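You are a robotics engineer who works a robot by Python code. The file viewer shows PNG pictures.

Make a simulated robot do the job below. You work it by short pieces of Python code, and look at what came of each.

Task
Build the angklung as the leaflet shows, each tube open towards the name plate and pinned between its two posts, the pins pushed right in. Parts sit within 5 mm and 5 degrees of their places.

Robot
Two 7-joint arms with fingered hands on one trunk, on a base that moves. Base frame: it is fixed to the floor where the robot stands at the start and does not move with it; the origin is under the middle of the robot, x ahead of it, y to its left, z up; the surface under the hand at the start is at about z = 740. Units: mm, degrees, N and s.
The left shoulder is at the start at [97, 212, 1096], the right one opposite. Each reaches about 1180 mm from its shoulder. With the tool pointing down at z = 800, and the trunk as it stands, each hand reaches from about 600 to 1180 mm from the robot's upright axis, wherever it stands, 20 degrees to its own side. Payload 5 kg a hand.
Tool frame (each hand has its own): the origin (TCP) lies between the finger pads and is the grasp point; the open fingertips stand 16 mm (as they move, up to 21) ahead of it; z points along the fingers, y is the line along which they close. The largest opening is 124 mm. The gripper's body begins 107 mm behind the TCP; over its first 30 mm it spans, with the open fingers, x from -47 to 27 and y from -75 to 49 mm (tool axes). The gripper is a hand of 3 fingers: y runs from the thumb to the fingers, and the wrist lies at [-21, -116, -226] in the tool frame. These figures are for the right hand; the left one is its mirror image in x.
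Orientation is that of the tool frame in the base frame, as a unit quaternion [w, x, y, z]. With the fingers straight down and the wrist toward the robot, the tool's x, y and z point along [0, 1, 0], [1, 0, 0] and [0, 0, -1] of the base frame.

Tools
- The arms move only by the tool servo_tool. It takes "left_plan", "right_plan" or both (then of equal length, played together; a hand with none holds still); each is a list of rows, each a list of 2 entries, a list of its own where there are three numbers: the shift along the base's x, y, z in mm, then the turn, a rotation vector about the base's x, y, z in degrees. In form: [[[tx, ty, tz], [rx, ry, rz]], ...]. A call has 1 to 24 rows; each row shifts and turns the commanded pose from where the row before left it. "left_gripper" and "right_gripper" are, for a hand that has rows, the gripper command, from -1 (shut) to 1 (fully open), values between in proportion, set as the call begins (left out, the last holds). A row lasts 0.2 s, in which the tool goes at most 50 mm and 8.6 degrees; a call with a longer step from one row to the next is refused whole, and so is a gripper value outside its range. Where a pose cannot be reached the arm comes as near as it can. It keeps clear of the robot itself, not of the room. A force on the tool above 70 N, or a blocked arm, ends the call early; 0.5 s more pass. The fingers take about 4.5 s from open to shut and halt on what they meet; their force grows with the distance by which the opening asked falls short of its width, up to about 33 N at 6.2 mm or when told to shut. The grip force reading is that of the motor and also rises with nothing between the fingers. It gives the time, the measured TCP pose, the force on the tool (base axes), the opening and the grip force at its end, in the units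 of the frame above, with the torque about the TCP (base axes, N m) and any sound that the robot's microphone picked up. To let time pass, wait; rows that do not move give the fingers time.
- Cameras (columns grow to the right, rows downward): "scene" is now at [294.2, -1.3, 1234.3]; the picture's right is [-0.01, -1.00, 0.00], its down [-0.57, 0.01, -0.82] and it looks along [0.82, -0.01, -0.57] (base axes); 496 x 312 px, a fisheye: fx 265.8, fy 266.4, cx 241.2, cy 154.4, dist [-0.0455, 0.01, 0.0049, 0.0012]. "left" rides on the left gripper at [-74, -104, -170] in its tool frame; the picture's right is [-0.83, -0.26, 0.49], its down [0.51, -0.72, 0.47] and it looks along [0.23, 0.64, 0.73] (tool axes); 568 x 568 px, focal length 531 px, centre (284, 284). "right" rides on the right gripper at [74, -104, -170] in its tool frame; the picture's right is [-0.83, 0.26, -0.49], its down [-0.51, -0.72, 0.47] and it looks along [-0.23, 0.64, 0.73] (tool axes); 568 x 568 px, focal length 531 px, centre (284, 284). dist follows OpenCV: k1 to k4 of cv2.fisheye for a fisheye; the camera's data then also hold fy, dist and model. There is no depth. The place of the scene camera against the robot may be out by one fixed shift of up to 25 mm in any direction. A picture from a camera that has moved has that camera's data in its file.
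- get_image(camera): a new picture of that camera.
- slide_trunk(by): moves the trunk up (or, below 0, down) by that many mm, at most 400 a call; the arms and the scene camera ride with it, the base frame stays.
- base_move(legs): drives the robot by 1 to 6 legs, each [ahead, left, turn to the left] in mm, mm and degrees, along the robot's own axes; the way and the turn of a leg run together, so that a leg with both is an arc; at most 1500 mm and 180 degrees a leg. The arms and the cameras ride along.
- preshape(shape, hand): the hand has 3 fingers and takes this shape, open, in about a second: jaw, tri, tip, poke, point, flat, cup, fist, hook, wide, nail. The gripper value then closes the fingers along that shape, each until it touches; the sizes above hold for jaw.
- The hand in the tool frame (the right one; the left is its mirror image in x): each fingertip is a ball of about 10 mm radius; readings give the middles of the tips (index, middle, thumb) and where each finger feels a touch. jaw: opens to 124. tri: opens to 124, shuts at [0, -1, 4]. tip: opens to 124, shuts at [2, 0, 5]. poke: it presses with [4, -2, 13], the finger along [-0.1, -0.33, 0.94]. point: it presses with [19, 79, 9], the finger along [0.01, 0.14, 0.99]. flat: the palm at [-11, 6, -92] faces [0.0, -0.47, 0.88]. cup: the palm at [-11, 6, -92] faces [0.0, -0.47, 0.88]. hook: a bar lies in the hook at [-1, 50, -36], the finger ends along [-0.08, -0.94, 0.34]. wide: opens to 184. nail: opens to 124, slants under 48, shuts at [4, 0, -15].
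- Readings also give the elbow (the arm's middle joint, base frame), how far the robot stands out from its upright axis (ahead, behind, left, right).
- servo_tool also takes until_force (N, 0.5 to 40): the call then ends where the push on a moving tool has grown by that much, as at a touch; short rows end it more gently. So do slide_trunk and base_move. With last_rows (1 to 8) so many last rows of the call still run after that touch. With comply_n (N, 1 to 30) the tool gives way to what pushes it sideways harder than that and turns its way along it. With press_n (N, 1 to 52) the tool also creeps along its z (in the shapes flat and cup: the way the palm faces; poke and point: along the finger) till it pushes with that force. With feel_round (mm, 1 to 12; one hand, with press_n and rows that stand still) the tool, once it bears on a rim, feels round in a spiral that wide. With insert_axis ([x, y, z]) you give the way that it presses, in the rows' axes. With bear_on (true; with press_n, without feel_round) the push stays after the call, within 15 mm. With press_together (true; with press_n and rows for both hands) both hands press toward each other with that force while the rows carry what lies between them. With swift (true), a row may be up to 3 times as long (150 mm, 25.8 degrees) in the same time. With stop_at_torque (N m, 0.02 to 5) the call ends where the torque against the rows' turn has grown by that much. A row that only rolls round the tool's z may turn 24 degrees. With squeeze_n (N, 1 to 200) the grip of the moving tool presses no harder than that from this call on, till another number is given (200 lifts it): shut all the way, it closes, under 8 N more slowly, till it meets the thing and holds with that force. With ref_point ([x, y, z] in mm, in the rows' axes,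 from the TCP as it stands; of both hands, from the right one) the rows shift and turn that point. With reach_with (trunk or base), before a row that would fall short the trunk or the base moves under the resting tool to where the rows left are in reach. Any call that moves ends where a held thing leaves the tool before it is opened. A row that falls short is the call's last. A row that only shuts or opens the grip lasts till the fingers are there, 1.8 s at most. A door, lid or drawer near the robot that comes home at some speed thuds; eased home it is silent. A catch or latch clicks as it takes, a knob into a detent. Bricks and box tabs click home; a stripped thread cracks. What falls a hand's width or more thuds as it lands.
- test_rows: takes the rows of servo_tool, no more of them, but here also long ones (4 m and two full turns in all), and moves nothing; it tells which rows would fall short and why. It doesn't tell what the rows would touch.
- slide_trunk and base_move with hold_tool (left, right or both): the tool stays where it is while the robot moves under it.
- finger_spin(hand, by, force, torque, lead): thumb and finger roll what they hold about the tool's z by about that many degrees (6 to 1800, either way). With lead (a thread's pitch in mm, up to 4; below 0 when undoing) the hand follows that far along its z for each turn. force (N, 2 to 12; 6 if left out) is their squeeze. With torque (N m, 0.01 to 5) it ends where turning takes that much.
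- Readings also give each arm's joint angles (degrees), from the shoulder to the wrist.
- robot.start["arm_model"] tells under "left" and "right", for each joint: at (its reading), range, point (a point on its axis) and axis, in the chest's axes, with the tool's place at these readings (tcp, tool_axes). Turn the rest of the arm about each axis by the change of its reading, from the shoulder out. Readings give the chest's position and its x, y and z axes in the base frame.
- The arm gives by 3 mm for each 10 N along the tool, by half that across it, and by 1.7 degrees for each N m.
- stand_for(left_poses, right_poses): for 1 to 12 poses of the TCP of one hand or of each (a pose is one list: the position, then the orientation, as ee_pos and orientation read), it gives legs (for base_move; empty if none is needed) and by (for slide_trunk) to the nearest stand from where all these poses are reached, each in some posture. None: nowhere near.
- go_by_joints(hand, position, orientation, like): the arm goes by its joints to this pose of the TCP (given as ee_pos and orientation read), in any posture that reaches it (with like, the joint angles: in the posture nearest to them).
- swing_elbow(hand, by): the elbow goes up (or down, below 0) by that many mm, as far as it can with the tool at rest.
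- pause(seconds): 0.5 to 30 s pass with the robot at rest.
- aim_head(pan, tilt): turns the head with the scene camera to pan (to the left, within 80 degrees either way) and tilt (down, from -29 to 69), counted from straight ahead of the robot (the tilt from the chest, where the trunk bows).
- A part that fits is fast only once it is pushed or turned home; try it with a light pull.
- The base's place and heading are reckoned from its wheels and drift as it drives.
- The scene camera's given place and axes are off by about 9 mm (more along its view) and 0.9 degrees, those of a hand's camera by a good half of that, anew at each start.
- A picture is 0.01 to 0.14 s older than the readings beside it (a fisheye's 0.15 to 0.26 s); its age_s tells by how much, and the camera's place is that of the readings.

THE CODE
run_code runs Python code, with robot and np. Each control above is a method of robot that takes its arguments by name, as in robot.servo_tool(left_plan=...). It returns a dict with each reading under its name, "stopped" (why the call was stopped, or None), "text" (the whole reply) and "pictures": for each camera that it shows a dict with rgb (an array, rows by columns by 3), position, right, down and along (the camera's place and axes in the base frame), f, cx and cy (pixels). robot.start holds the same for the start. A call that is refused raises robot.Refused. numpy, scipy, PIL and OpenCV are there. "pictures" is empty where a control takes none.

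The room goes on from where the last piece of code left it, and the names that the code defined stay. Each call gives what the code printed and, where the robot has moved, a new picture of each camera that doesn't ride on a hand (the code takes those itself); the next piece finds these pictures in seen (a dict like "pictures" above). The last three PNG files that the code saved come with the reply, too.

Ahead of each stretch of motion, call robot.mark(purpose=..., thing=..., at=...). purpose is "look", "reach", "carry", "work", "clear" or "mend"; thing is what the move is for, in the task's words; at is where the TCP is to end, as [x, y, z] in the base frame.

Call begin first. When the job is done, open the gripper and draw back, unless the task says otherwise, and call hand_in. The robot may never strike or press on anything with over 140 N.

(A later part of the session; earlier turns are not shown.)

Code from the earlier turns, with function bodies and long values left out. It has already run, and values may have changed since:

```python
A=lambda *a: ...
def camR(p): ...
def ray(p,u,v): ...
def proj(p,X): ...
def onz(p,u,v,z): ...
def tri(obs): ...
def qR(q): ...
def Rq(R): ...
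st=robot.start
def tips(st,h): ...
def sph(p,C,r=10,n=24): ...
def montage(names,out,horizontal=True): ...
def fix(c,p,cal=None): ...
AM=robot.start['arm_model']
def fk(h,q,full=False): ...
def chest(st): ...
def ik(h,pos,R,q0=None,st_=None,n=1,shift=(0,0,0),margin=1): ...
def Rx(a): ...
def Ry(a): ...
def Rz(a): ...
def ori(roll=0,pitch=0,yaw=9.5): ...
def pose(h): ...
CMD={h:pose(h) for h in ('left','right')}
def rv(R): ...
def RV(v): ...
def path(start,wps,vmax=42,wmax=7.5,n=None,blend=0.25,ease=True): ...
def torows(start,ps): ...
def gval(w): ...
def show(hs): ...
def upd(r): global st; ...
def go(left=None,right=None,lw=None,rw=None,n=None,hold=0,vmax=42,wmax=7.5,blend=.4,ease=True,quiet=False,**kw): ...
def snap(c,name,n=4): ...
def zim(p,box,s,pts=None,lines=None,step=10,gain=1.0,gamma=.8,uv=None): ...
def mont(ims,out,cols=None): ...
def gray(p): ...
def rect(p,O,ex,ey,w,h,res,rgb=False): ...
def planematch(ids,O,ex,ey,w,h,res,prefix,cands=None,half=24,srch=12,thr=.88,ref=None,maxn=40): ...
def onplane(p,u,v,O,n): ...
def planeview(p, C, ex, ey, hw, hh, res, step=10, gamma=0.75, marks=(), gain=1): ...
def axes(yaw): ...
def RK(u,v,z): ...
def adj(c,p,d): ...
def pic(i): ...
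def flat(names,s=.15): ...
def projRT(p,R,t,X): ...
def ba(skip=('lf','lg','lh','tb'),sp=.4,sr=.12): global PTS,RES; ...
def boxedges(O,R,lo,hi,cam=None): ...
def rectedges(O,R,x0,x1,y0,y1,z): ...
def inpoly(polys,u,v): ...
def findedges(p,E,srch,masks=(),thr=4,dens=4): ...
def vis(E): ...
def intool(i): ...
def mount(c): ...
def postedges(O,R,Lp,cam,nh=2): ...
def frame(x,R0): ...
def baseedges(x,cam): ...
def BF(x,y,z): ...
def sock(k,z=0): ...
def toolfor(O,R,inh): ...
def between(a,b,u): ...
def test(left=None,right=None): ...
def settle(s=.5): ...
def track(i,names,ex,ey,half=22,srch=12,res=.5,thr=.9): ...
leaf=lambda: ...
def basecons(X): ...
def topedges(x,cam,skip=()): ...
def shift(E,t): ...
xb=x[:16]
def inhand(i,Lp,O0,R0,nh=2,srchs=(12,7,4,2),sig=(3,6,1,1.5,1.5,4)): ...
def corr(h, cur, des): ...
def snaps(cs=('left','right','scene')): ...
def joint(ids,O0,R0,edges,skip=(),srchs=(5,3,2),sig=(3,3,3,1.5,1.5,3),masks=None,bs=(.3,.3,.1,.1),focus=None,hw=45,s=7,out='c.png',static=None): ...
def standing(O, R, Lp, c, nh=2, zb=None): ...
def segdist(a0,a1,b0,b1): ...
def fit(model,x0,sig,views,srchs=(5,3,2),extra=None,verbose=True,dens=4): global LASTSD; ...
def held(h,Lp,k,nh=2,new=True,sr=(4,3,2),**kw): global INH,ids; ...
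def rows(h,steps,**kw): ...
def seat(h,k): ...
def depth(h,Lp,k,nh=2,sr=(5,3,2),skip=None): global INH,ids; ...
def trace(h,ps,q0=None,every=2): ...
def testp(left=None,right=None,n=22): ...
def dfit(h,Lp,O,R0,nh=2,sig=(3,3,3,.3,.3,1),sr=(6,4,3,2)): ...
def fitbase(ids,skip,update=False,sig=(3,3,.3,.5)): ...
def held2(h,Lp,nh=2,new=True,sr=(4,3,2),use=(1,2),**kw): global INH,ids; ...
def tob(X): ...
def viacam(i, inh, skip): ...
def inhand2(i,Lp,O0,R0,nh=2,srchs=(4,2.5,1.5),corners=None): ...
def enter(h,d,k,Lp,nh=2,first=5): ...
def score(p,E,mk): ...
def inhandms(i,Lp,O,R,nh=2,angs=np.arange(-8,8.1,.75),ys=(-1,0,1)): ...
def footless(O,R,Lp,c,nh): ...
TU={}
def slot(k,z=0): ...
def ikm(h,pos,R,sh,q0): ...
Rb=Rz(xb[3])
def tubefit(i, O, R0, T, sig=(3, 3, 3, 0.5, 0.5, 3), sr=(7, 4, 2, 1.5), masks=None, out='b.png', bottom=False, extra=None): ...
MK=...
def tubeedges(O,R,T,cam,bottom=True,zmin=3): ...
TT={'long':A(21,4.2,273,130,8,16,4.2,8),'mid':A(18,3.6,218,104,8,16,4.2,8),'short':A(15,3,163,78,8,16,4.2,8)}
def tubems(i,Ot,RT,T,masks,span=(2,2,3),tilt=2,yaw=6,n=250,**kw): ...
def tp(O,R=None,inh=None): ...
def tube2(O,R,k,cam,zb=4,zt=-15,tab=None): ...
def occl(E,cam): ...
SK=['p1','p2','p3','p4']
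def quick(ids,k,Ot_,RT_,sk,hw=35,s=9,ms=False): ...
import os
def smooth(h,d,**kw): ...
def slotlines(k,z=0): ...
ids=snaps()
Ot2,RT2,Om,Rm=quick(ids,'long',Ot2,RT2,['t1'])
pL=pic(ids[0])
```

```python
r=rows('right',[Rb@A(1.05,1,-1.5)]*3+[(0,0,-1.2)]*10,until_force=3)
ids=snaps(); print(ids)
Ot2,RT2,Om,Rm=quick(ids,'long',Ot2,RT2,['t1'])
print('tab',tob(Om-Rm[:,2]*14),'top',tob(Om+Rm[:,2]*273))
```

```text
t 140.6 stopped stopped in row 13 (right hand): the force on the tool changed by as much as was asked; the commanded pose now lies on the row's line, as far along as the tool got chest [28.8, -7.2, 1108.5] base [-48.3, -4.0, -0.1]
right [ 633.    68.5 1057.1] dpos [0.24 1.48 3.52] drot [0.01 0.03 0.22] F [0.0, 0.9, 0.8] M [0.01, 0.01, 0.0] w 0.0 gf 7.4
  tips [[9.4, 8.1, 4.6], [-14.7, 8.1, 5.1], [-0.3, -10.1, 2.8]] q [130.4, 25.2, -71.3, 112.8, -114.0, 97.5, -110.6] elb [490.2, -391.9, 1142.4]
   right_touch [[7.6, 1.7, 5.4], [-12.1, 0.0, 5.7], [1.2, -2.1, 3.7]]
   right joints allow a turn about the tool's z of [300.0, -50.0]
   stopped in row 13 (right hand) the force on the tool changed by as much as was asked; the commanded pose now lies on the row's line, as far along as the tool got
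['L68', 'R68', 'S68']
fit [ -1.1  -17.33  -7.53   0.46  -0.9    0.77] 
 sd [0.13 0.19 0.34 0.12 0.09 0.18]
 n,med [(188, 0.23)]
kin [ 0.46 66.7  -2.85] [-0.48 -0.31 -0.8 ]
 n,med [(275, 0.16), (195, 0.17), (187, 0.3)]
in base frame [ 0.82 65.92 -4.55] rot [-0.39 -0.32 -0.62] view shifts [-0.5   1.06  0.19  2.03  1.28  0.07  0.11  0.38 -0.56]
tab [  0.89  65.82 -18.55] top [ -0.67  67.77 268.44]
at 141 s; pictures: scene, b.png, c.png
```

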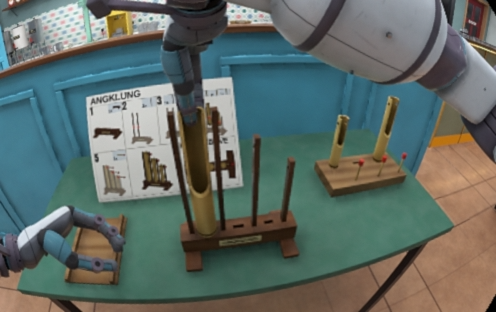

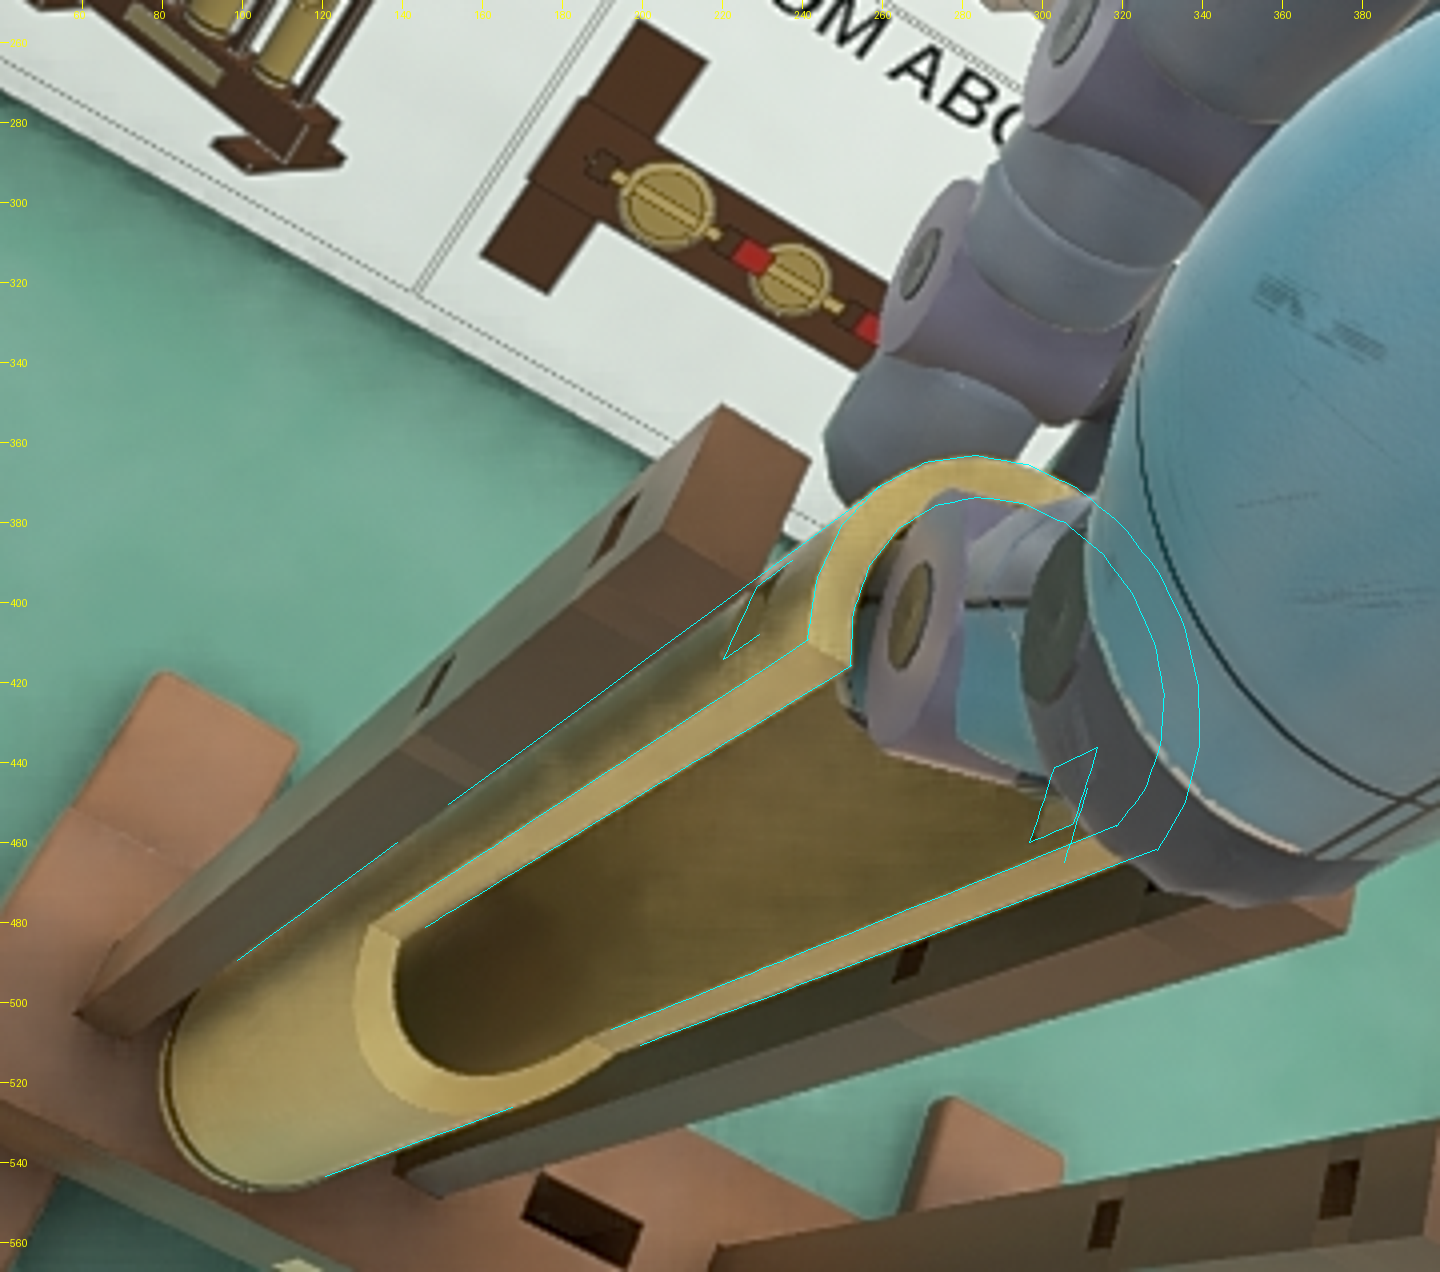

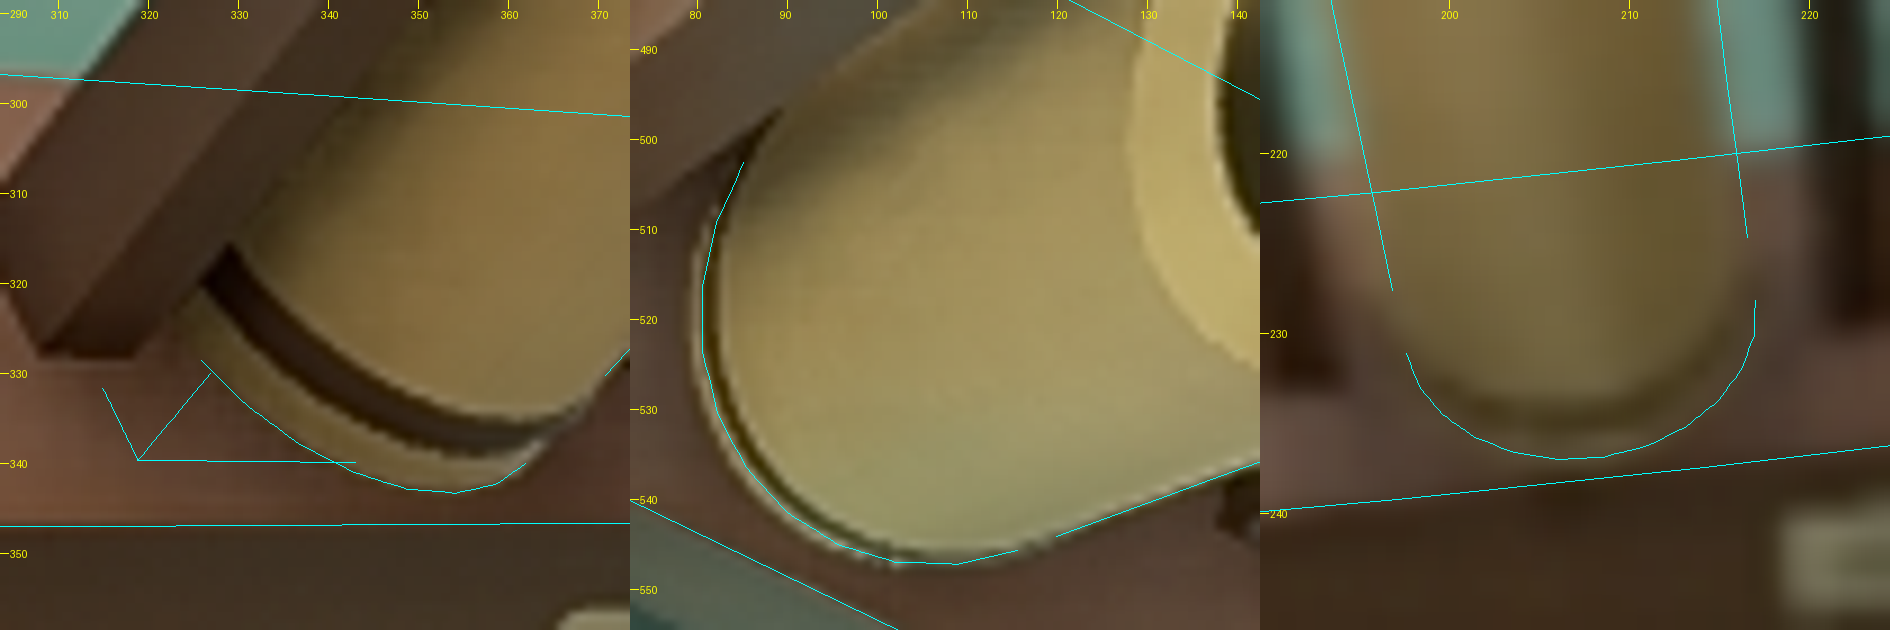

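```python
p,R=CMD['right']
robot.mark(purpose='clear',thing='long tube',at=(p+A(0,0,48)).round(0).tolist())
r=go(right=[],rw=14,n=1)
print(st.get('right_touch'))
if st['right_grip_width']>9:
    r=go(right=[(p+A(0,0,48),R)],n=4)
ids=snaps(); print(ids)
mont([zim(pic(i),(0,0,pic(i)['rgb'].shape[1],pic(i)['rgb'].shape[0]),1,step=50) for i in ids],'a.png',3)
```

```text
t 141.9 stopped None chest [28.9, -7.2, 1108.5] base [-48.3, -4.0, -0.1]
right [ 633.    68.5 1056.7] dpos [ 0.   0.  -0.4] drot [ 0.1  -0.04 -0.03] F [-0.1, -0.4, -0.5] M [-0.02, -0.01, 0.0] w 13.8 gf 0.1
  tips [[8.6, 17.7, 5.6], [-15.8, 16.9, 5.3], [0.2, -18.1, 3.2]] q [130.4, 25.2, -71.3, 112.8, -114.0, 97.5, -110.6] elb [490.2, -391.9, 1142.4]
   left_mean force [-0.09, -0.2, 0.28]
   right_mean force [0.09, 0.07, 0.41]
   right joints allow a turn about the tool's z of [300.0, -50.0]
None
t 143.2 stopped None chest [29.0, -7.2, 1108.5] base [-48.3, -4.0, -0.1]
right [ 635.1   69.  1103.6] dpos [ 2.1  0.5 -1.5] drot [ 0.03 -0.13  0.22] F [0.3, -0.3, -0.2] M [-0.01, -0.04, 0.01] w 14.3 gf 0.1
  tips [[8.6, 17.7, 5.6], [-16.0, 17.2, 5.2], [0.2, -18.1, 3.2]] q [133.6, 24.1, -69.1, 109.9, -110.7, 99.4, -112.4] elb [489.1, -384.7, 1171.4]
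   right joints allow a turn about the tool's z of [300.0, -50.0]
['L69', 'R69', 'S69']
at 143 s; pictures: scene, a.png
```

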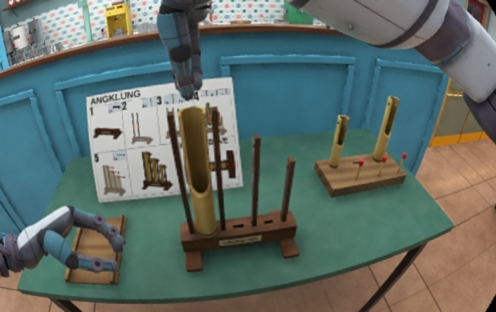

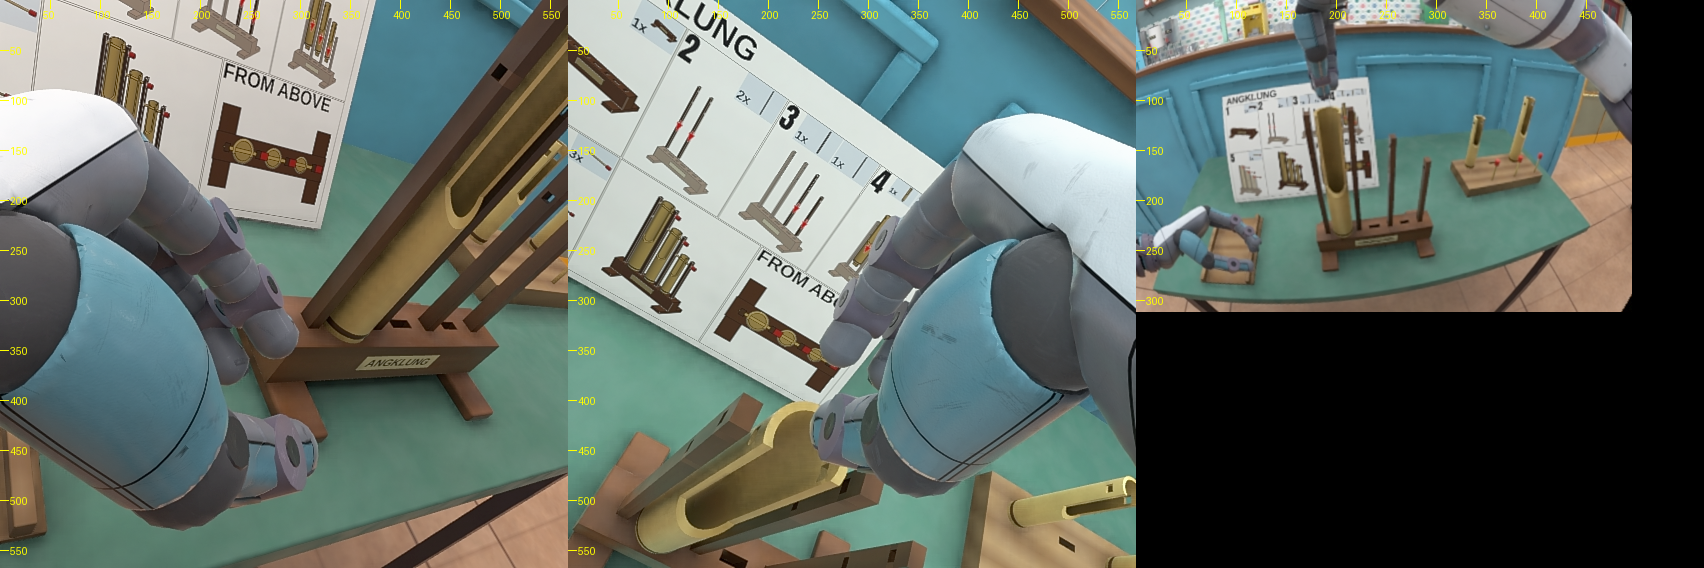

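```python
print({k:v for k,v in st.items() if 'stand' in k or 'out' in k}); print(AM['right']['range'])
qs=[120,42,-51,71,-114,85,-168]
PS={'midg':(A(909,-448,982),ori(0,0,11)),'midg8':(A(909,-448,982),ori(8,0,11)),'midup':(A(909,-448,1075),ori(0,0,11)),'midp':(BF(15,0,208),ori(0,0,12)),
'shg':(A(865,-283,835),ori(55,0,11)),'shp':(BF(0,-66,62),ori(55,0,11)),
'p3g':(A(829,-505,836),ori(0,0,0)),'p3g-15':(A(829,-505,836),ori(-15,0,-10)),'p1g':(A(799,-337,836),ori(0,0,0)),
'i1_90':(BF(0,20,254),ori(90,0,9.6)),'i1_75':(BF(0,20,254),ori(75,0,9.6)),'i3_90s':(BF(0,-200,144),ori(90,0,9.6)),'i3_90':(BF(0,-112,144),ori(90,0,9.6))}
for sh in [(0,0,0),(30,-90,0),(0,-140,0),(40,-160,0)]:
    print(sh)
    for k,(p,R) in PS.items():
        e,q,el,wr=ik('right',p,R,q0=qs,shift=A(*sh))[0]; print('  ',k,e,q,el,wr)
```

```text
{"right joints allow a turn about the tool's z of": [300.0, -50.0], 'stands out': [756.0, 296.0, 775.0, 459.0]}
[[-66.0, 170.0], [-23.0, 147.0], [-147.0, 147.0], [2.0, 144.0], [-164.0, 164.0], [-115.0, 115.0], [-172.0, 172.0]]
(0, 0, 0)
   midg 8.8 [ 138.   52.  -97.   69.  -90.   58. -171.] [ 361. -574. 1162.] [ 793. -483. 1206.]
   midg8 15.5 [ 130.   53.  -83.   67.  -90.   62. -171.] [ 362. -578. 1125.] [ 793. -507. 1201.]
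   midup 14.4 [ 143.   50.  -94.   66.  -90.   65. -171.] [ 365. -563. 1194.] [ 788. -479. 1297.]
   midp 0.0 [ 117.   32.  -63.  118. -121.   99. -117.] [ 465. -446. 1049.] [ 535.  -47. 1228.]
   shg 1.1 [  82.   34.  -17.   67.  -90.   72. -171.] [ 358. -478.  842.] [ 788. -498.  948.]
   shp 0.0 [  75.   54.  -44.  118. -102.   42. -126.] [ 256. -590.  878.] [ 564. -284.  968.]
   p3g 0.0 [  98.   60.  -53.   83. -116.   65. -162.] [ 286. -621.  992.] [ 713. -526. 1061.]
   p3g-15 0.0 [ 102.   57.  -59.   87. -136.   76. -148.] [ 312. -605.  997.] [ 721. -448. 1059.]
   p1g 0.0 [  97.   54.  -54.   99. -127.   74. -142.] [ 318. -592.  969.] [ 683. -358. 1061.]
   i1_90 0.0 [  66.   31.  -21.  122. -103.   44. -109.] [ 285. -452.  753.] [ 549. -226. 1027.]
   i1_75 0.0 [  77.   38.  -29.  123. -106.   51. -105.] [ 322. -500.  824.] [ 549. -224. 1086.]
   i3_90s 0.0 [  52.   41.   -6.  106.  -65.   51. -148.] [ 181. -532.  760.] [ 585. -443.  917.]
   i3_90 0.0 [  55.   43.  -17.  112.  -70.   39. -143.] [ 194. -540.  773.] [ 571. -356.  917.]
(30, -90, 0)
   midg 0.0 [ 111.   46.  -52.   79. -115.   79. -166.] [ 419. -636. 1032.] [ 799. -491. 1207.]
   midg8 0.0 [ 110.   46.  -49.   76. -109.   78. -167.] [ 417. -638. 1024.] [ 805. -522. 1202.]
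   midup 0.0 [ 119.   44.  -51.   75. -114.   85. -168.] [ 439. -621. 1078.] [ 799. -491. 1300.]
   midp 0.0 [ 120.   22.  -66.  117. -123.  103. -109.] [ 530. -458. 1063.] [ 535.  -47. 1228.]
   shg 0.0 [  82.   41.  -34.   79.  -83.   57. -161.] [ 368. -605.  859.] [ 789. -498.  947.]
   shp 0.0 [  73.   43.  -43.  123. -118.   49. -114.] [ 315. -621.  822.] [ 564. -284.  968.]
   p3g 0.0 [  97.   60.  -54.   95. -122.   69. -149.] [ 316. -709.  986.] [ 713. -526. 1061.]
   p3g-15 0.0 [ 100.   55.  -59.   97. -139.   84. -139.] [ 354. -683.  984.] [ 721. -448. 1059.]
   p1g 0.0 [  99.   51.  -58.  106. -131.   79. -132.] [ 374. -660.  964.] [ 683. -358. 1061.]
   i1_90 0.0 [  65.   18.  -24.  125. -119.   50. -101.] [ 327. -445.  712.] [ 549. -226. 1027.]
   i1_75 0.0 [  76.   25.  -31.  126. -121.   58.  -97.] [ 382. -497.  780.] [ 549. -224. 1086.]
   i3_90s 0.0 [  54.   45.  -18.  115.  -69.   37. -143.] [ 214. -639.  777.] [ 585. -443.  917.]
   i3_90 0.0 [  61.   45.  -32.  119.  -81.   26. -131.] [ 251. -636.  792.] [ 571. -356.  917.]
(0, -140, 0)
   midg 0.0 [ 113.   41.  -53.   75. -118.   79. -165.] [ 423. -648. 1036.] [ 799. -491. 1207.]
   midg8 0.0 [ 112.   41.  -50.   72. -112.   77. -165.] [ 419. -651. 1027.] [ 805. -522. 1202.]
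   midup 0.0 [ 121.   38.  -53.   71. -116.   85. -167.] [ 439. -632. 1085.] [ 799. -491. 1300.]
   midp 0.0 [ 119.   15.  -66.  109. -127.  102. -112.] [ 513. -454. 1056.] [ 535.  -47. 1228.]
   shg 0.0 [  85.   35.  -36.   76.  -87.   57. -160.] [ 371. -616.  857.] [ 789. -498.  947.]
   shp 0.0 [  77.   37.  -46.  117. -122.   50. -112.] [ 326. -624.  812.] [ 564. -285.  968.]
   p3g 0.0 [  98.   53.  -54.   92. -126.   71. -147.] [ 328. -726.  972.] [ 713. -526. 1061.]
   p3g-15 0.0 [ 102.   48.  -61.   93. -141.   86. -138.] [ 364. -697.  978.] [ 721. -448. 1059.]
   p1g 0.0 [  99.   43.  -58.  101. -135.   81. -132.] [ 384. -665.  950.] [ 683. -358. 1061.]
   i1_90 0.0 [  68.   12.  -27.  120. -123.   50. -103.] [ 322. -442.  714.] [ 549. -226. 1027.]
   i1_75 0.0 [  77.   17.  -32.  120. -126.   60.  -99.] [ 375. -484.  772.] [ 549. -224. 1086.]
   i3_90s 0.0 [  61.   42.  -26.  112.  -74.   33. -139.] [ 230. -669.  780.] [ 585. -443.  917.]
   i3_90 0.0 [  66.   39.  -37.  115.  -90.   25. -125.] [ 265. -647.  782.] [ 571. -356.  917.]
(40, -160, 0)
   midg 0.0 [ 111.   43.  -53.   84. -118.   81. -159.] [ 445. -688. 1028.] [ 799. -491. 1207.]
   midg8 0.0 [ 110.   44.  -50.   82. -112.   79. -159.] [ 440. -692. 1018.] [ 805. -522. 1202.]
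   midup 0.0 [ 119.   41.  -52.   80. -116.   87. -161.] [ 464. -672. 1075.] [ 799. -491. 1300.]
   midp 0.0 [ 121.   14.  -69.  112. -125.  104. -106.] [ 557. -461. 1072.] [ 535.  -47. 1228.]
   shg 0.0 [  82.   38.  -38.   85.  -89.   53. -154.] [ 387. -659.  851.] [ 789. -498.  947.]
   shp 0.0 [  72.   33.  -43.  123. -128.   56. -109.] [ 348. -621.  777.] [ 564. -284.  968.]
   p3g 0.0 [  96.   56.  -55.  100. -126.   73. -142.] [ 348. -761.  973.] [ 713. -526. 1061.]
   p3g-15 0.0 [ 101.   50.  -61.  101. -141.   89. -134.] [ 390. -729.  974.] [ 721. -448. 1059.]
   p1g 0.0 [  97.   44.  -57.  108. -136.   85. -128.] [ 415. -689.  938.] [ 683. -358. 1061.]
   i1_90 0.0 [  64.    8.  -27.  124. -129.   55. -101.] [ 339. -427.  693.] [ 549. -226. 1027.]
   i1_75 0.0 [  77.   18.  -36.  125. -131.   60.  -93.] [ 414. -505.  772.] [ 549. -224. 1086.]
   i3_90s 0.0 [  60.   45.  -29.  118.  -78.   28. -134.] [ 254. -708.  791.] [ 585. -443.  917.]
   i3_90 0.0 [  64.   39.  -37.  121. -101.   25. -115.] [ 289. -665.  770.] [ 571. -356.  917.]
at 143 s; pictures: none, as the robot has not moved
```

```python
pL=pic('L69'); pS=pic('S69')
for sh in [(30,-90,0),(30,-120,0),(0,-140,0),(10,-120,0)]:
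    s=A(*sh); print(sh,[proj(pL,slot(k,0)-s).round() for k in (2,3)],[proj(pL,slot(k,100)-s).round() for k in (2,3)],tob(pL['position']+s),tob(pose('left')[0]+s))
print(robot.test_rows(right_plan=[[[1,0,0],[0,0,0]]])['text'])
```

```text
(30, -90, 0) [array([324., 337.]), array([386., 337.])] [array([408., 236.]), array([471., 248.])] [-180.76  255.23  228.37] [-92.82 137.46  84.97]
(30, -120, 0) [array([289., 331.]), array([357., 332.])] [array([371., 224.]), array([441., 238.])] [-185.75  225.64  228.37] [-97.81 107.88  84.97]
(0, -140, 0) [array([255., 294.]), array([325., 299.])] [array([329., 185.]), array([401., 202.])] [-218.66  210.91  228.37] [-130.72   93.15   84.97]
(10, -120, 0) [array([282., 309.]), array([349., 312.])] [array([360., 204.]), array([428., 219.])] [-205.47  228.97  228.37] [-117.53  111.21   84.97]
every row is in reach
right fingertips at the last pose, as now bent (base frame): [[649.0, 80.0, 1099.0], [654.0, 55.0, 1099.0], [617.0, 64.0, 1101.0]]
at 143 s; pictures: scene
```

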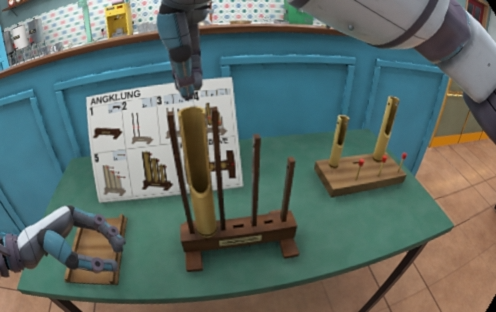

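```python
topM=TU['mid'][0]+A(0,0,218); gM=topM+Rz(11)@A(15,0,-6)
robot.mark(purpose='reach',thing='middle tube',at=gM.round(0).tolist())
r=upd(robot.base_move(legs=[[42,-88,0]]))
for h in CMD: CMD[h]=pose(h)
show(['left','right'])
ids=snaps(); print(ids)
mont([zim(pic(i),(0,0,pic(i)['rgb'].shape[1],pic(i)['rgb'].shape[0]),1,step=50,lines=vis(topedges(xb,None,SK+['t1']))) for i in ids],'a.png',3)
fitbase([ids[0],ids[2]],SK+['t1'])
W=[(gM+A(-20,40,75),ori(0,0,11)),(gM+A(2,0,38),ori(0,0,11))]
testp(None,W+[(gM,ori(0,0,11)),(gM+A(-10,0,95),ori(0,0,11))])
```

```text
t 145.3 stopped None chest [70.6, -94.0, 1107.6] base [-9.3, -88.8, -0.1]
left [525.7 117.3 880.8] dpos [0. 0. 0.] drot [0. 0. 0.] F [-0.1, 0.7, 0.4] M [-0.01, -0.04, -0.02] w 26.5 gf 0.0
  tips [[-8.6, 22.2, 4.7], [15.9, 23.2, 3.6], [0.2, -24.8, 3.6]] q [65.7, 96.9, -53.7, 138.8, 71.0, -3.4, 75.7] elb [92.5, 593.8, 1131.6]
right [ 675.5  -20.4 1103.3] dpos [0. 0. 0.] drot [0. 0. 0.] F [-0.4, -0.1, -0.7] M [-0.02, 0.04, 0.0] w 14.3 gf 0.0
  tips [[8.6, 17.7, 5.6], [-16.0, 17.2, 5.2], [0.2, -18.1, 3.2]] q [133.6, 24.1, -69.1, 109.9, -110.7, 99.4, -112.3] elb [531.5, -468.9, 1166.0]
['L70', 'R70', 'S70']
 n,med [(81, 0.13), (72, 0.17)]
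base shift [-1.1   2.49 -0.16 -0.05  0.24  0.48 -0.68 -0.3  -0.34 -0.2 ]
every row is in reach
right fingertips at the last pose, as now bent (base frame): [[913.0, -436.0, 1072.0], [918.0, -460.0, 1072.0], [881.0, -451.0, 1074.0]]
at 145 s; pictures: scene, a.png
```

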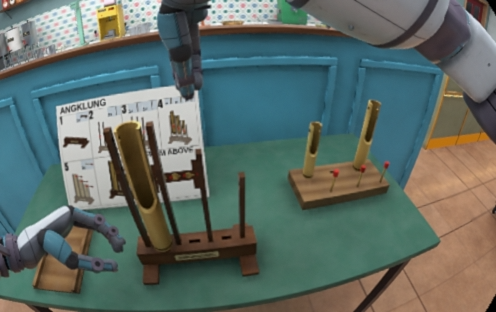

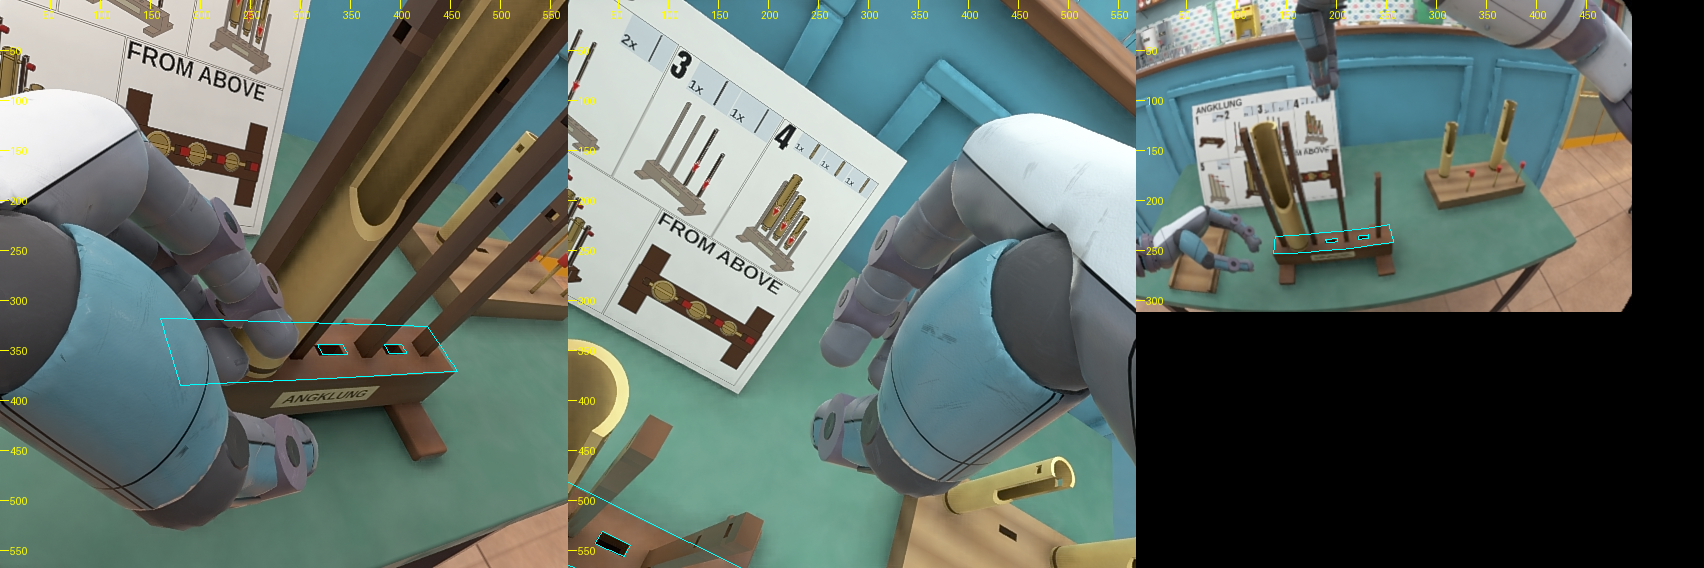

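```python
x=fitbase(ids,SK+['t1'],update=True); Rb=Rz(xb[3]); ODO=A(x[0],x[1],0)
topM=TU['mid'][0]+ODO+A(0,0,218); RgM=ori(0,0,6); gM=topM-RgM@A(-1.5,-15.8,-5)
W=[(gM+A(-25,50,75),RgM),(gM+A(0,0,32),RgM)]
r=go(right=W,rw=12)
ids=snaps(); print(ids)
p,R=pose('right')
OtM,RTM=tubems(ids[1],R.T@(topM-p),R.T@Rz(10.3),TT['mid'],MK,span=(5,5,4),tilt=1)
print(OtM,p+R@OtM,rv(R@RTM))
pt=intool('R68')
for xx in (9,10,11,12):
    d=ray(pt,268,410); d=d[1] if isinstance(d,tuple) else d
    print(xx,pt['position']+d*(xx-pt['position'][0])/d[0])
mont([zim(pic(i),(0,0,pic(i)['rgb'].shape[1],pic(i)['rgb'].shape[0]),1,step=50) for i in ids[:2]],'a.png',2)
```

```text
n,med [(81, 0.14), (46, 0.17), (72, 0.16)]
base shift [-0.77  1.55 -0.23 -0.02  0.22  0.86 -0.97  0.23 -1.03 -0.09 -0.5   0.25 -0.21]
t 148.7 stopped None chest [70.9, -94.4, 1107.6] base [-9.3, -88.9, -0.1]
right [ 908.2 -445.8 1015.8] dpos [-0.43  1.49  0.8 ] drot [0.16 0.01 0.16] F [-0.3, 0.6, -0.2] M [0.01, -0.03, -0.01] w 12.2 gf 0.0
  tips [[8.8, 16.3, 5.3], [-15.7, 16.0, 4.8], [-0.5, -15.0, 3.0]] q [121.7, 50.2, -65.6, 81.6, -110.1, 76.3, -157.3] elb [416.5, -652.6, 1089.6]
   right joints allow a turn about the tool's z of [140.0, -10.0]
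['L71', 'R71', 'S71']
coarse [ 1.99 -2.52 -1.12  0.4   0.37 -1.03] -523.9873021023808
fit [ -1.64 -17.42  28.6   -0.28  -0.36   1.57] 
 sd [0.2  0.28 0.69 0.2  0.15 0.21]
 n,med [(145, 0.07)]
[ -1.64 -17.42  28.6 ] [ 891.06 -449.22  987.19] [0.   0.12 9.76]
9 [  9.   -19.22  -7.16]
10 [ 10.   -20.61  -9.81]
11 [ 11.   -22.01 -12.46]
12 [ 12.   -23.41 -15.11]
at 149 s; pictures: scene, b.png, a.png
```

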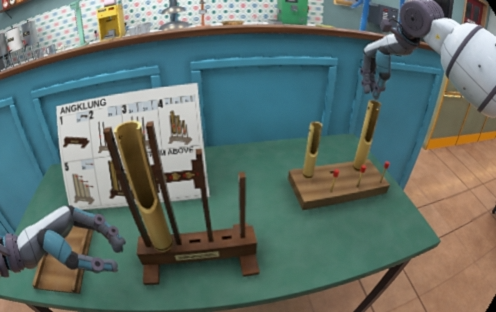

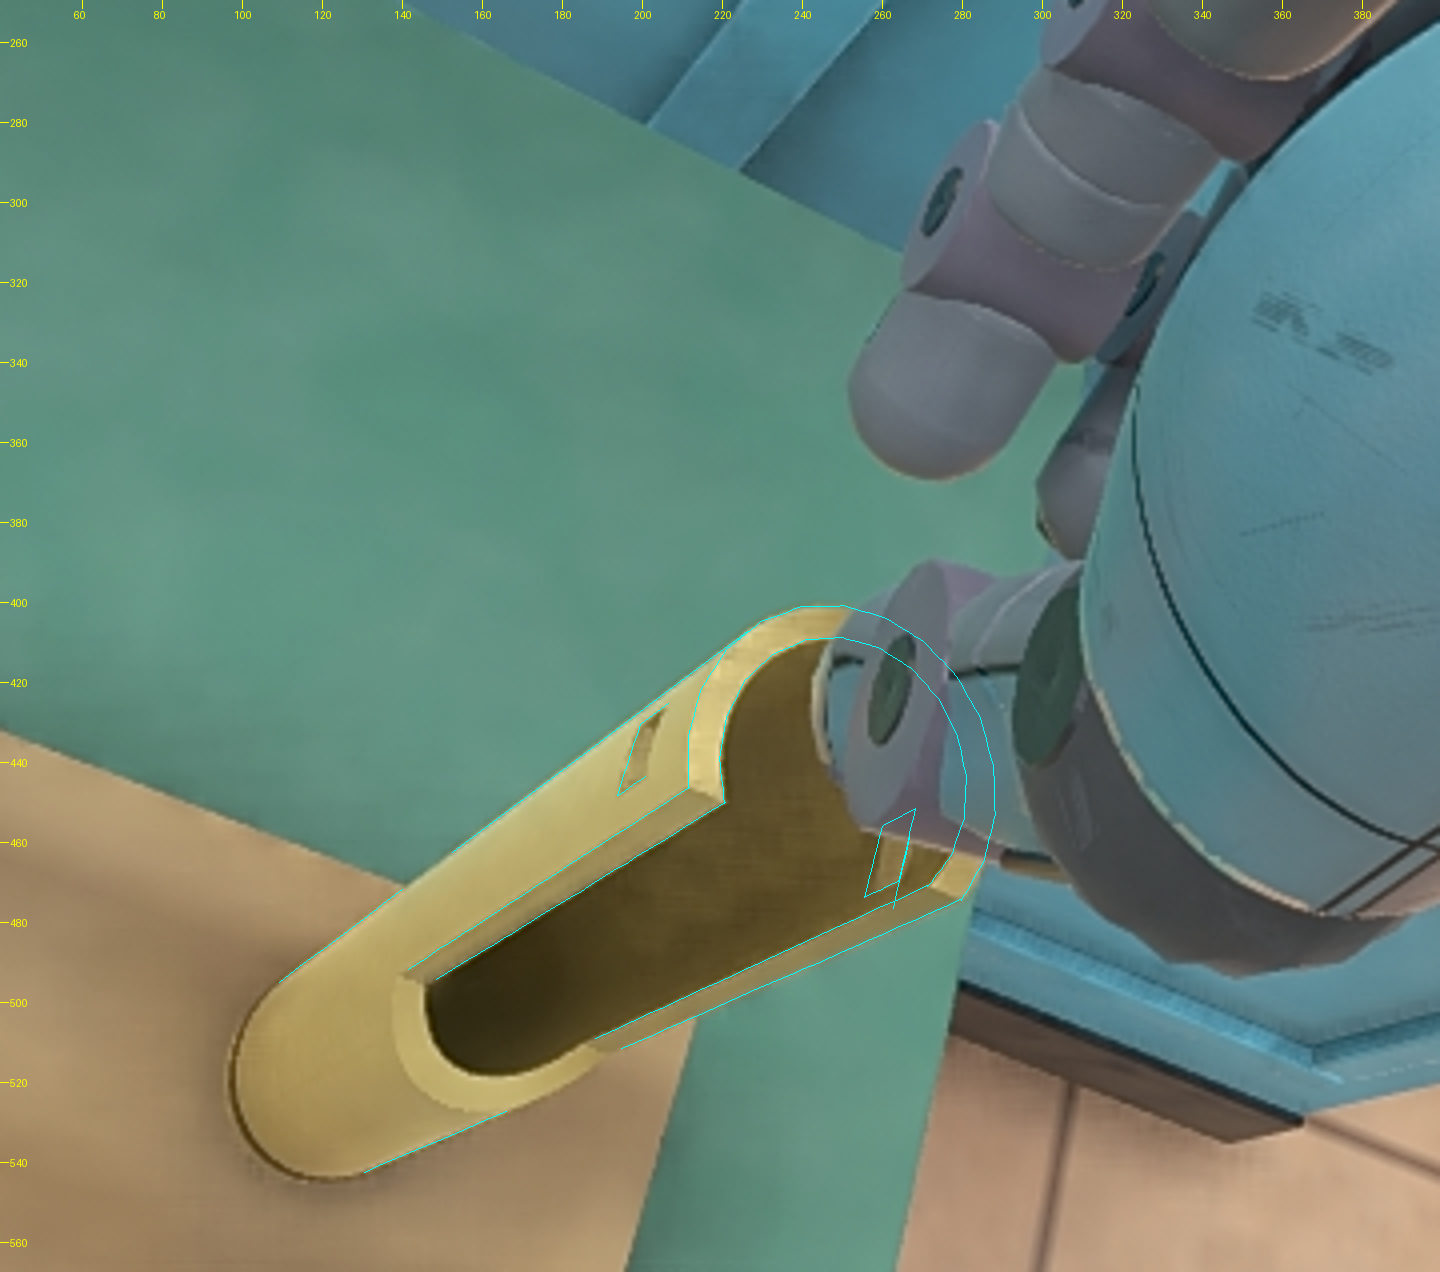

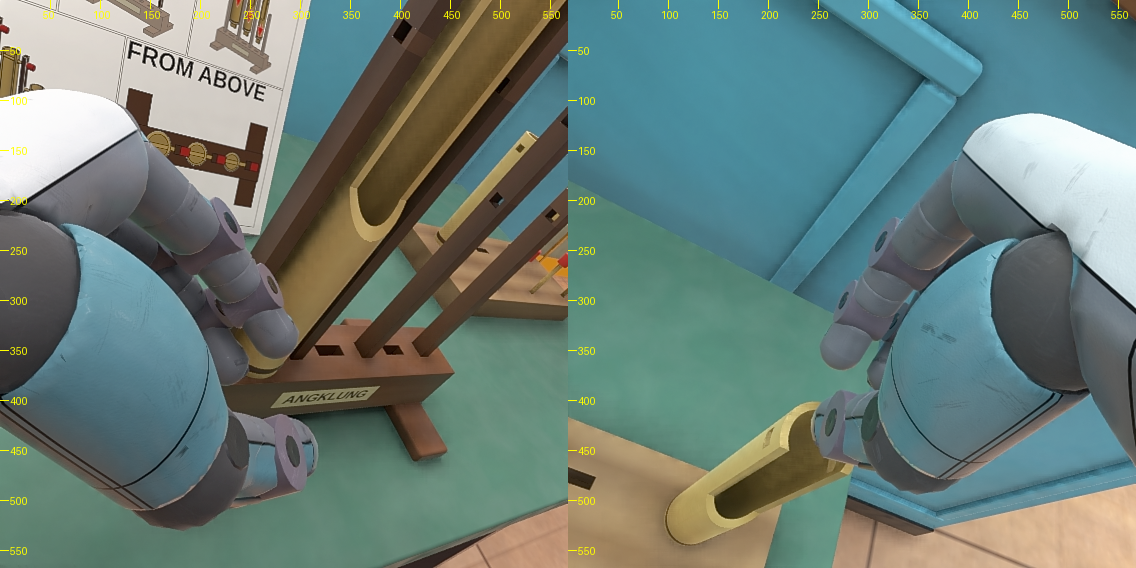

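```python
p,R=pose('right'); topM=p+R@OtM
RgM=ori(0,0,8); gM=topM-RgM@A(-.8,-15.8,-5.5)
# half of the reading offset is noise
gM=gM-0.5*(p-CMD['right'][0])
r=go(right=[(gM+A(0,0,22),RgM),(gM,RgM)],n=8,until_force=3)
ids=snaps(['right']); p,R=pose('right')
OtM,RTM=tubems(ids[0],R.T@(topM-p),R.T@Rz(9.8),TT['mid'],MK,span=(3,3,3),tilt=1)
print(OtM,p+R@OtM,rv(R@RTM))
```

```text
t 150.6 stopped None chest [70.8, -94.5, 1107.7] base [-9.3, -88.9, -0.1]
right [ 907.6 -446.6  981.8] dpos [0.8  0.37 0.51] drot [ 0.25 -0.06 -0.13] F [-0.8, 0.5, 0.0] M [0.02, 0.03, 0.01] w 12.2 gf 0.0
  tips [[8.8, 16.3, 5.3], [-15.7, 16.0, 4.8], [-0.5, -15.0, 3.0]] q [119.9, 51.3, -67.1, 82.6, -109.5, 72.9, -158.4] elb [410.9, -658.6, 1075.5]
   right joints allow a turn about the tool's z of [150.0, -10.0]
coarse [ 0.49  0.54  1.98  0.36 -0.1  -0.71] -533.6404739498187
fit [ -0.09 -16.4   -3.23  -0.32   0.03   0.86] 
 sd [0.2  0.33 0.54 0.19 0.13 0.21]
 n,med [(157, 0.09)]
[ -0.09 -16.4   -3.23] [ 891.36 -448.94  985.  ] [-0.07  0.04  9.66]
at 151 s; pictures: scene, b.png
```

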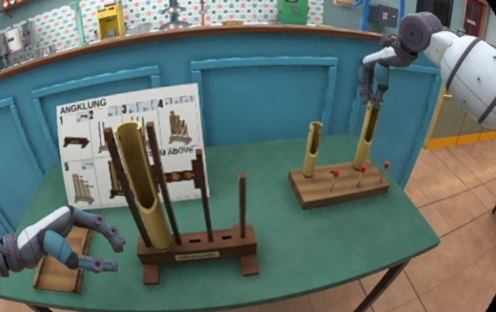

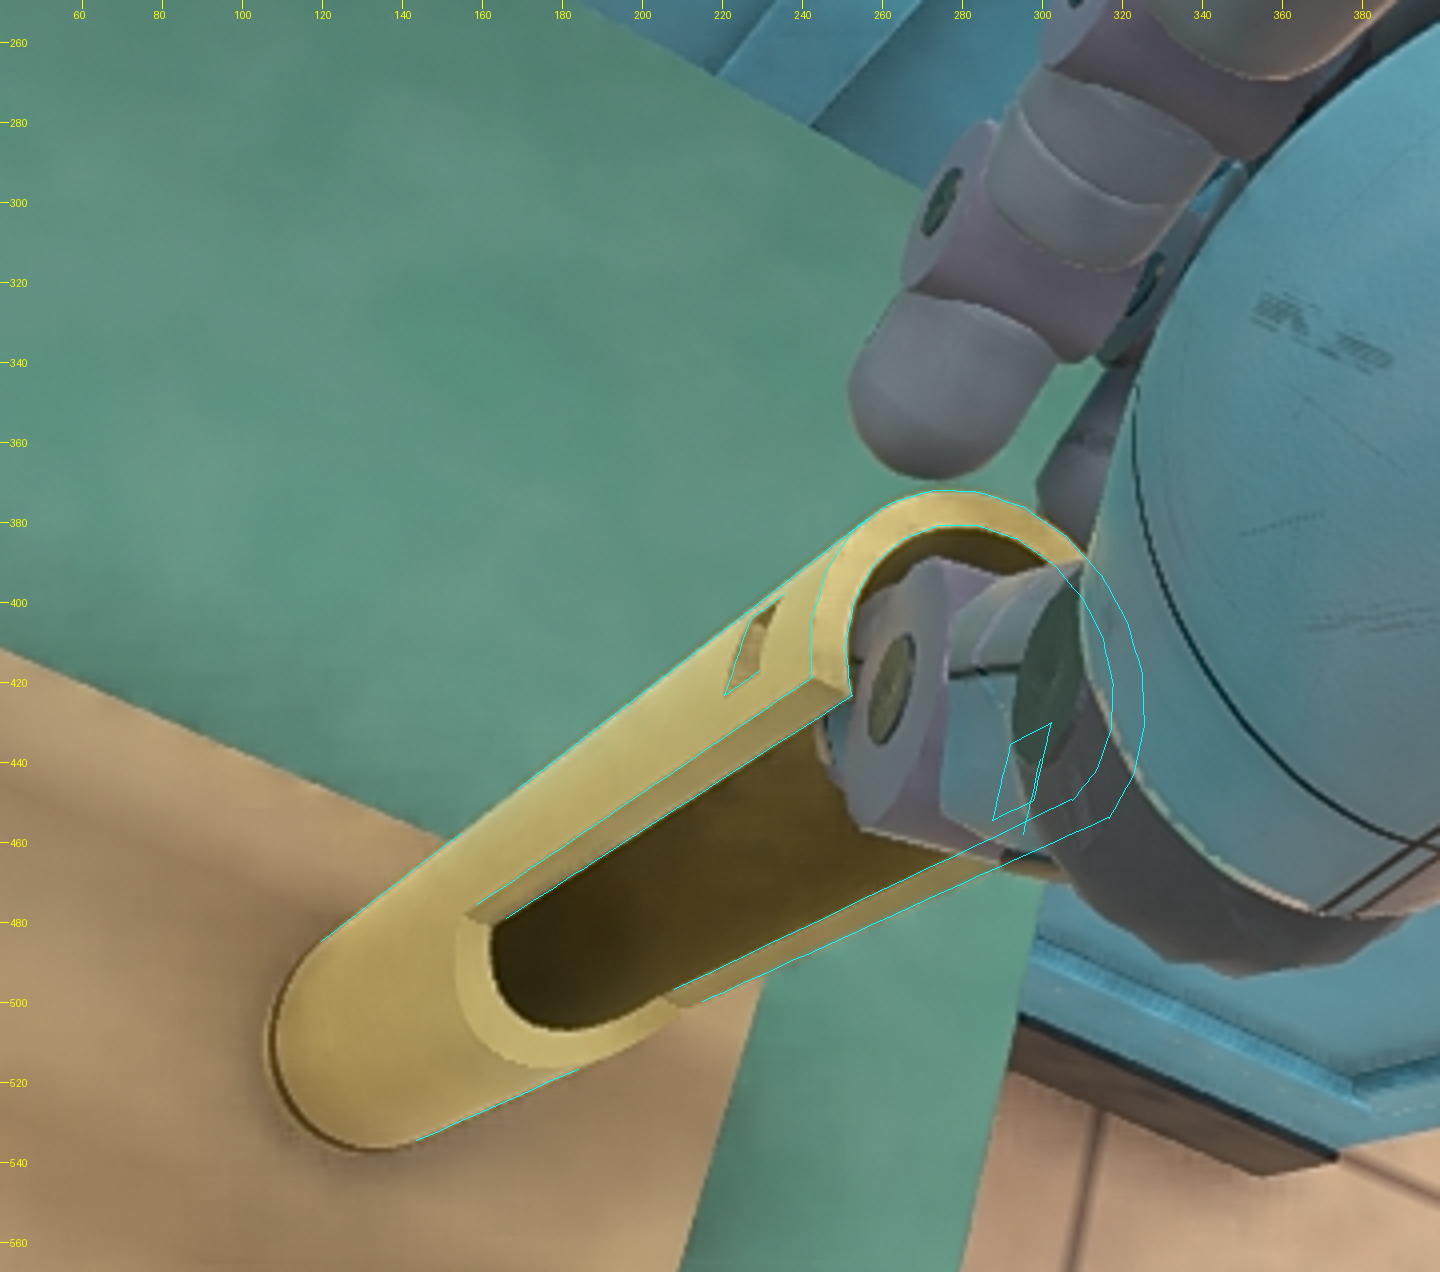

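```python
p,R=CMD['right']
r=go(right=[(p+R@A(.6,-.3,2),R)],n=1,until_force=3,quiet=True)
r=upd(robot.servo_tool(right_plan=[[[0,0,0],[0,0,0]]],right_gripper=-1,squeeze_n=7.8)); show(['right'])
ids=snaps(['right']); p,R=pose('right')
OtM,RTM=tubems(ids[0],A(-1,-16,-5.5),RTM,TT['mid'],MK,span=(2,2,3),tilt=2)
print(OtM,p+R@OtM,rv(R@RTM))
```

```text
t 152.6 stopped None chest [70.8, -94.5, 1107.7] base [-9.3, -88.9, -0.1]
right [ 907.7 -446.2  978.8] dpos [ 1.28  0.22 -0.49] drot [ 0.26 -0.23 -0.05] F [-0.5, 0.2, -0.2] M [-0.04, 0.02, 0.02] w 0.0 gf 7.6
  tips [[8.5, 7.4, 4.8], [-14.3, 6.9, 4.0], [0.1, -11.5, 2.9]] q [119.6, 51.5, -67.2, 82.9, -109.6, 72.7, -158.2] elb [406.4, -660.0, 1074.8]
   left_mean force [0.21, 0.15, 0.24]
   right_mean force [0.04, -0.17, 0.14]
   right_touch [[6.2, -0.4, 5.5], [-12.4, -0.9, 3.7], [1.4, -2.0, 2.8]]
   right joints allow a turn about the tool's z of [150.0, -10.0]
coarse [0.83 0.76 0.18 1.82 1.48 1.48] -481.29834779231373
fit [ -0.22 -15.66  -6.79  -1.58  -1.09  -0.22] 
 sd [0.22 0.37 0.61 0.21 0.14 0.21]
 n,med [(150, 0.09)]
[ -0.22 -15.66  -6.79] [ 892.2  -448.61  985.52] [0.33 0.13 8.49]
at 153 s; pictures: scene, b.png
```

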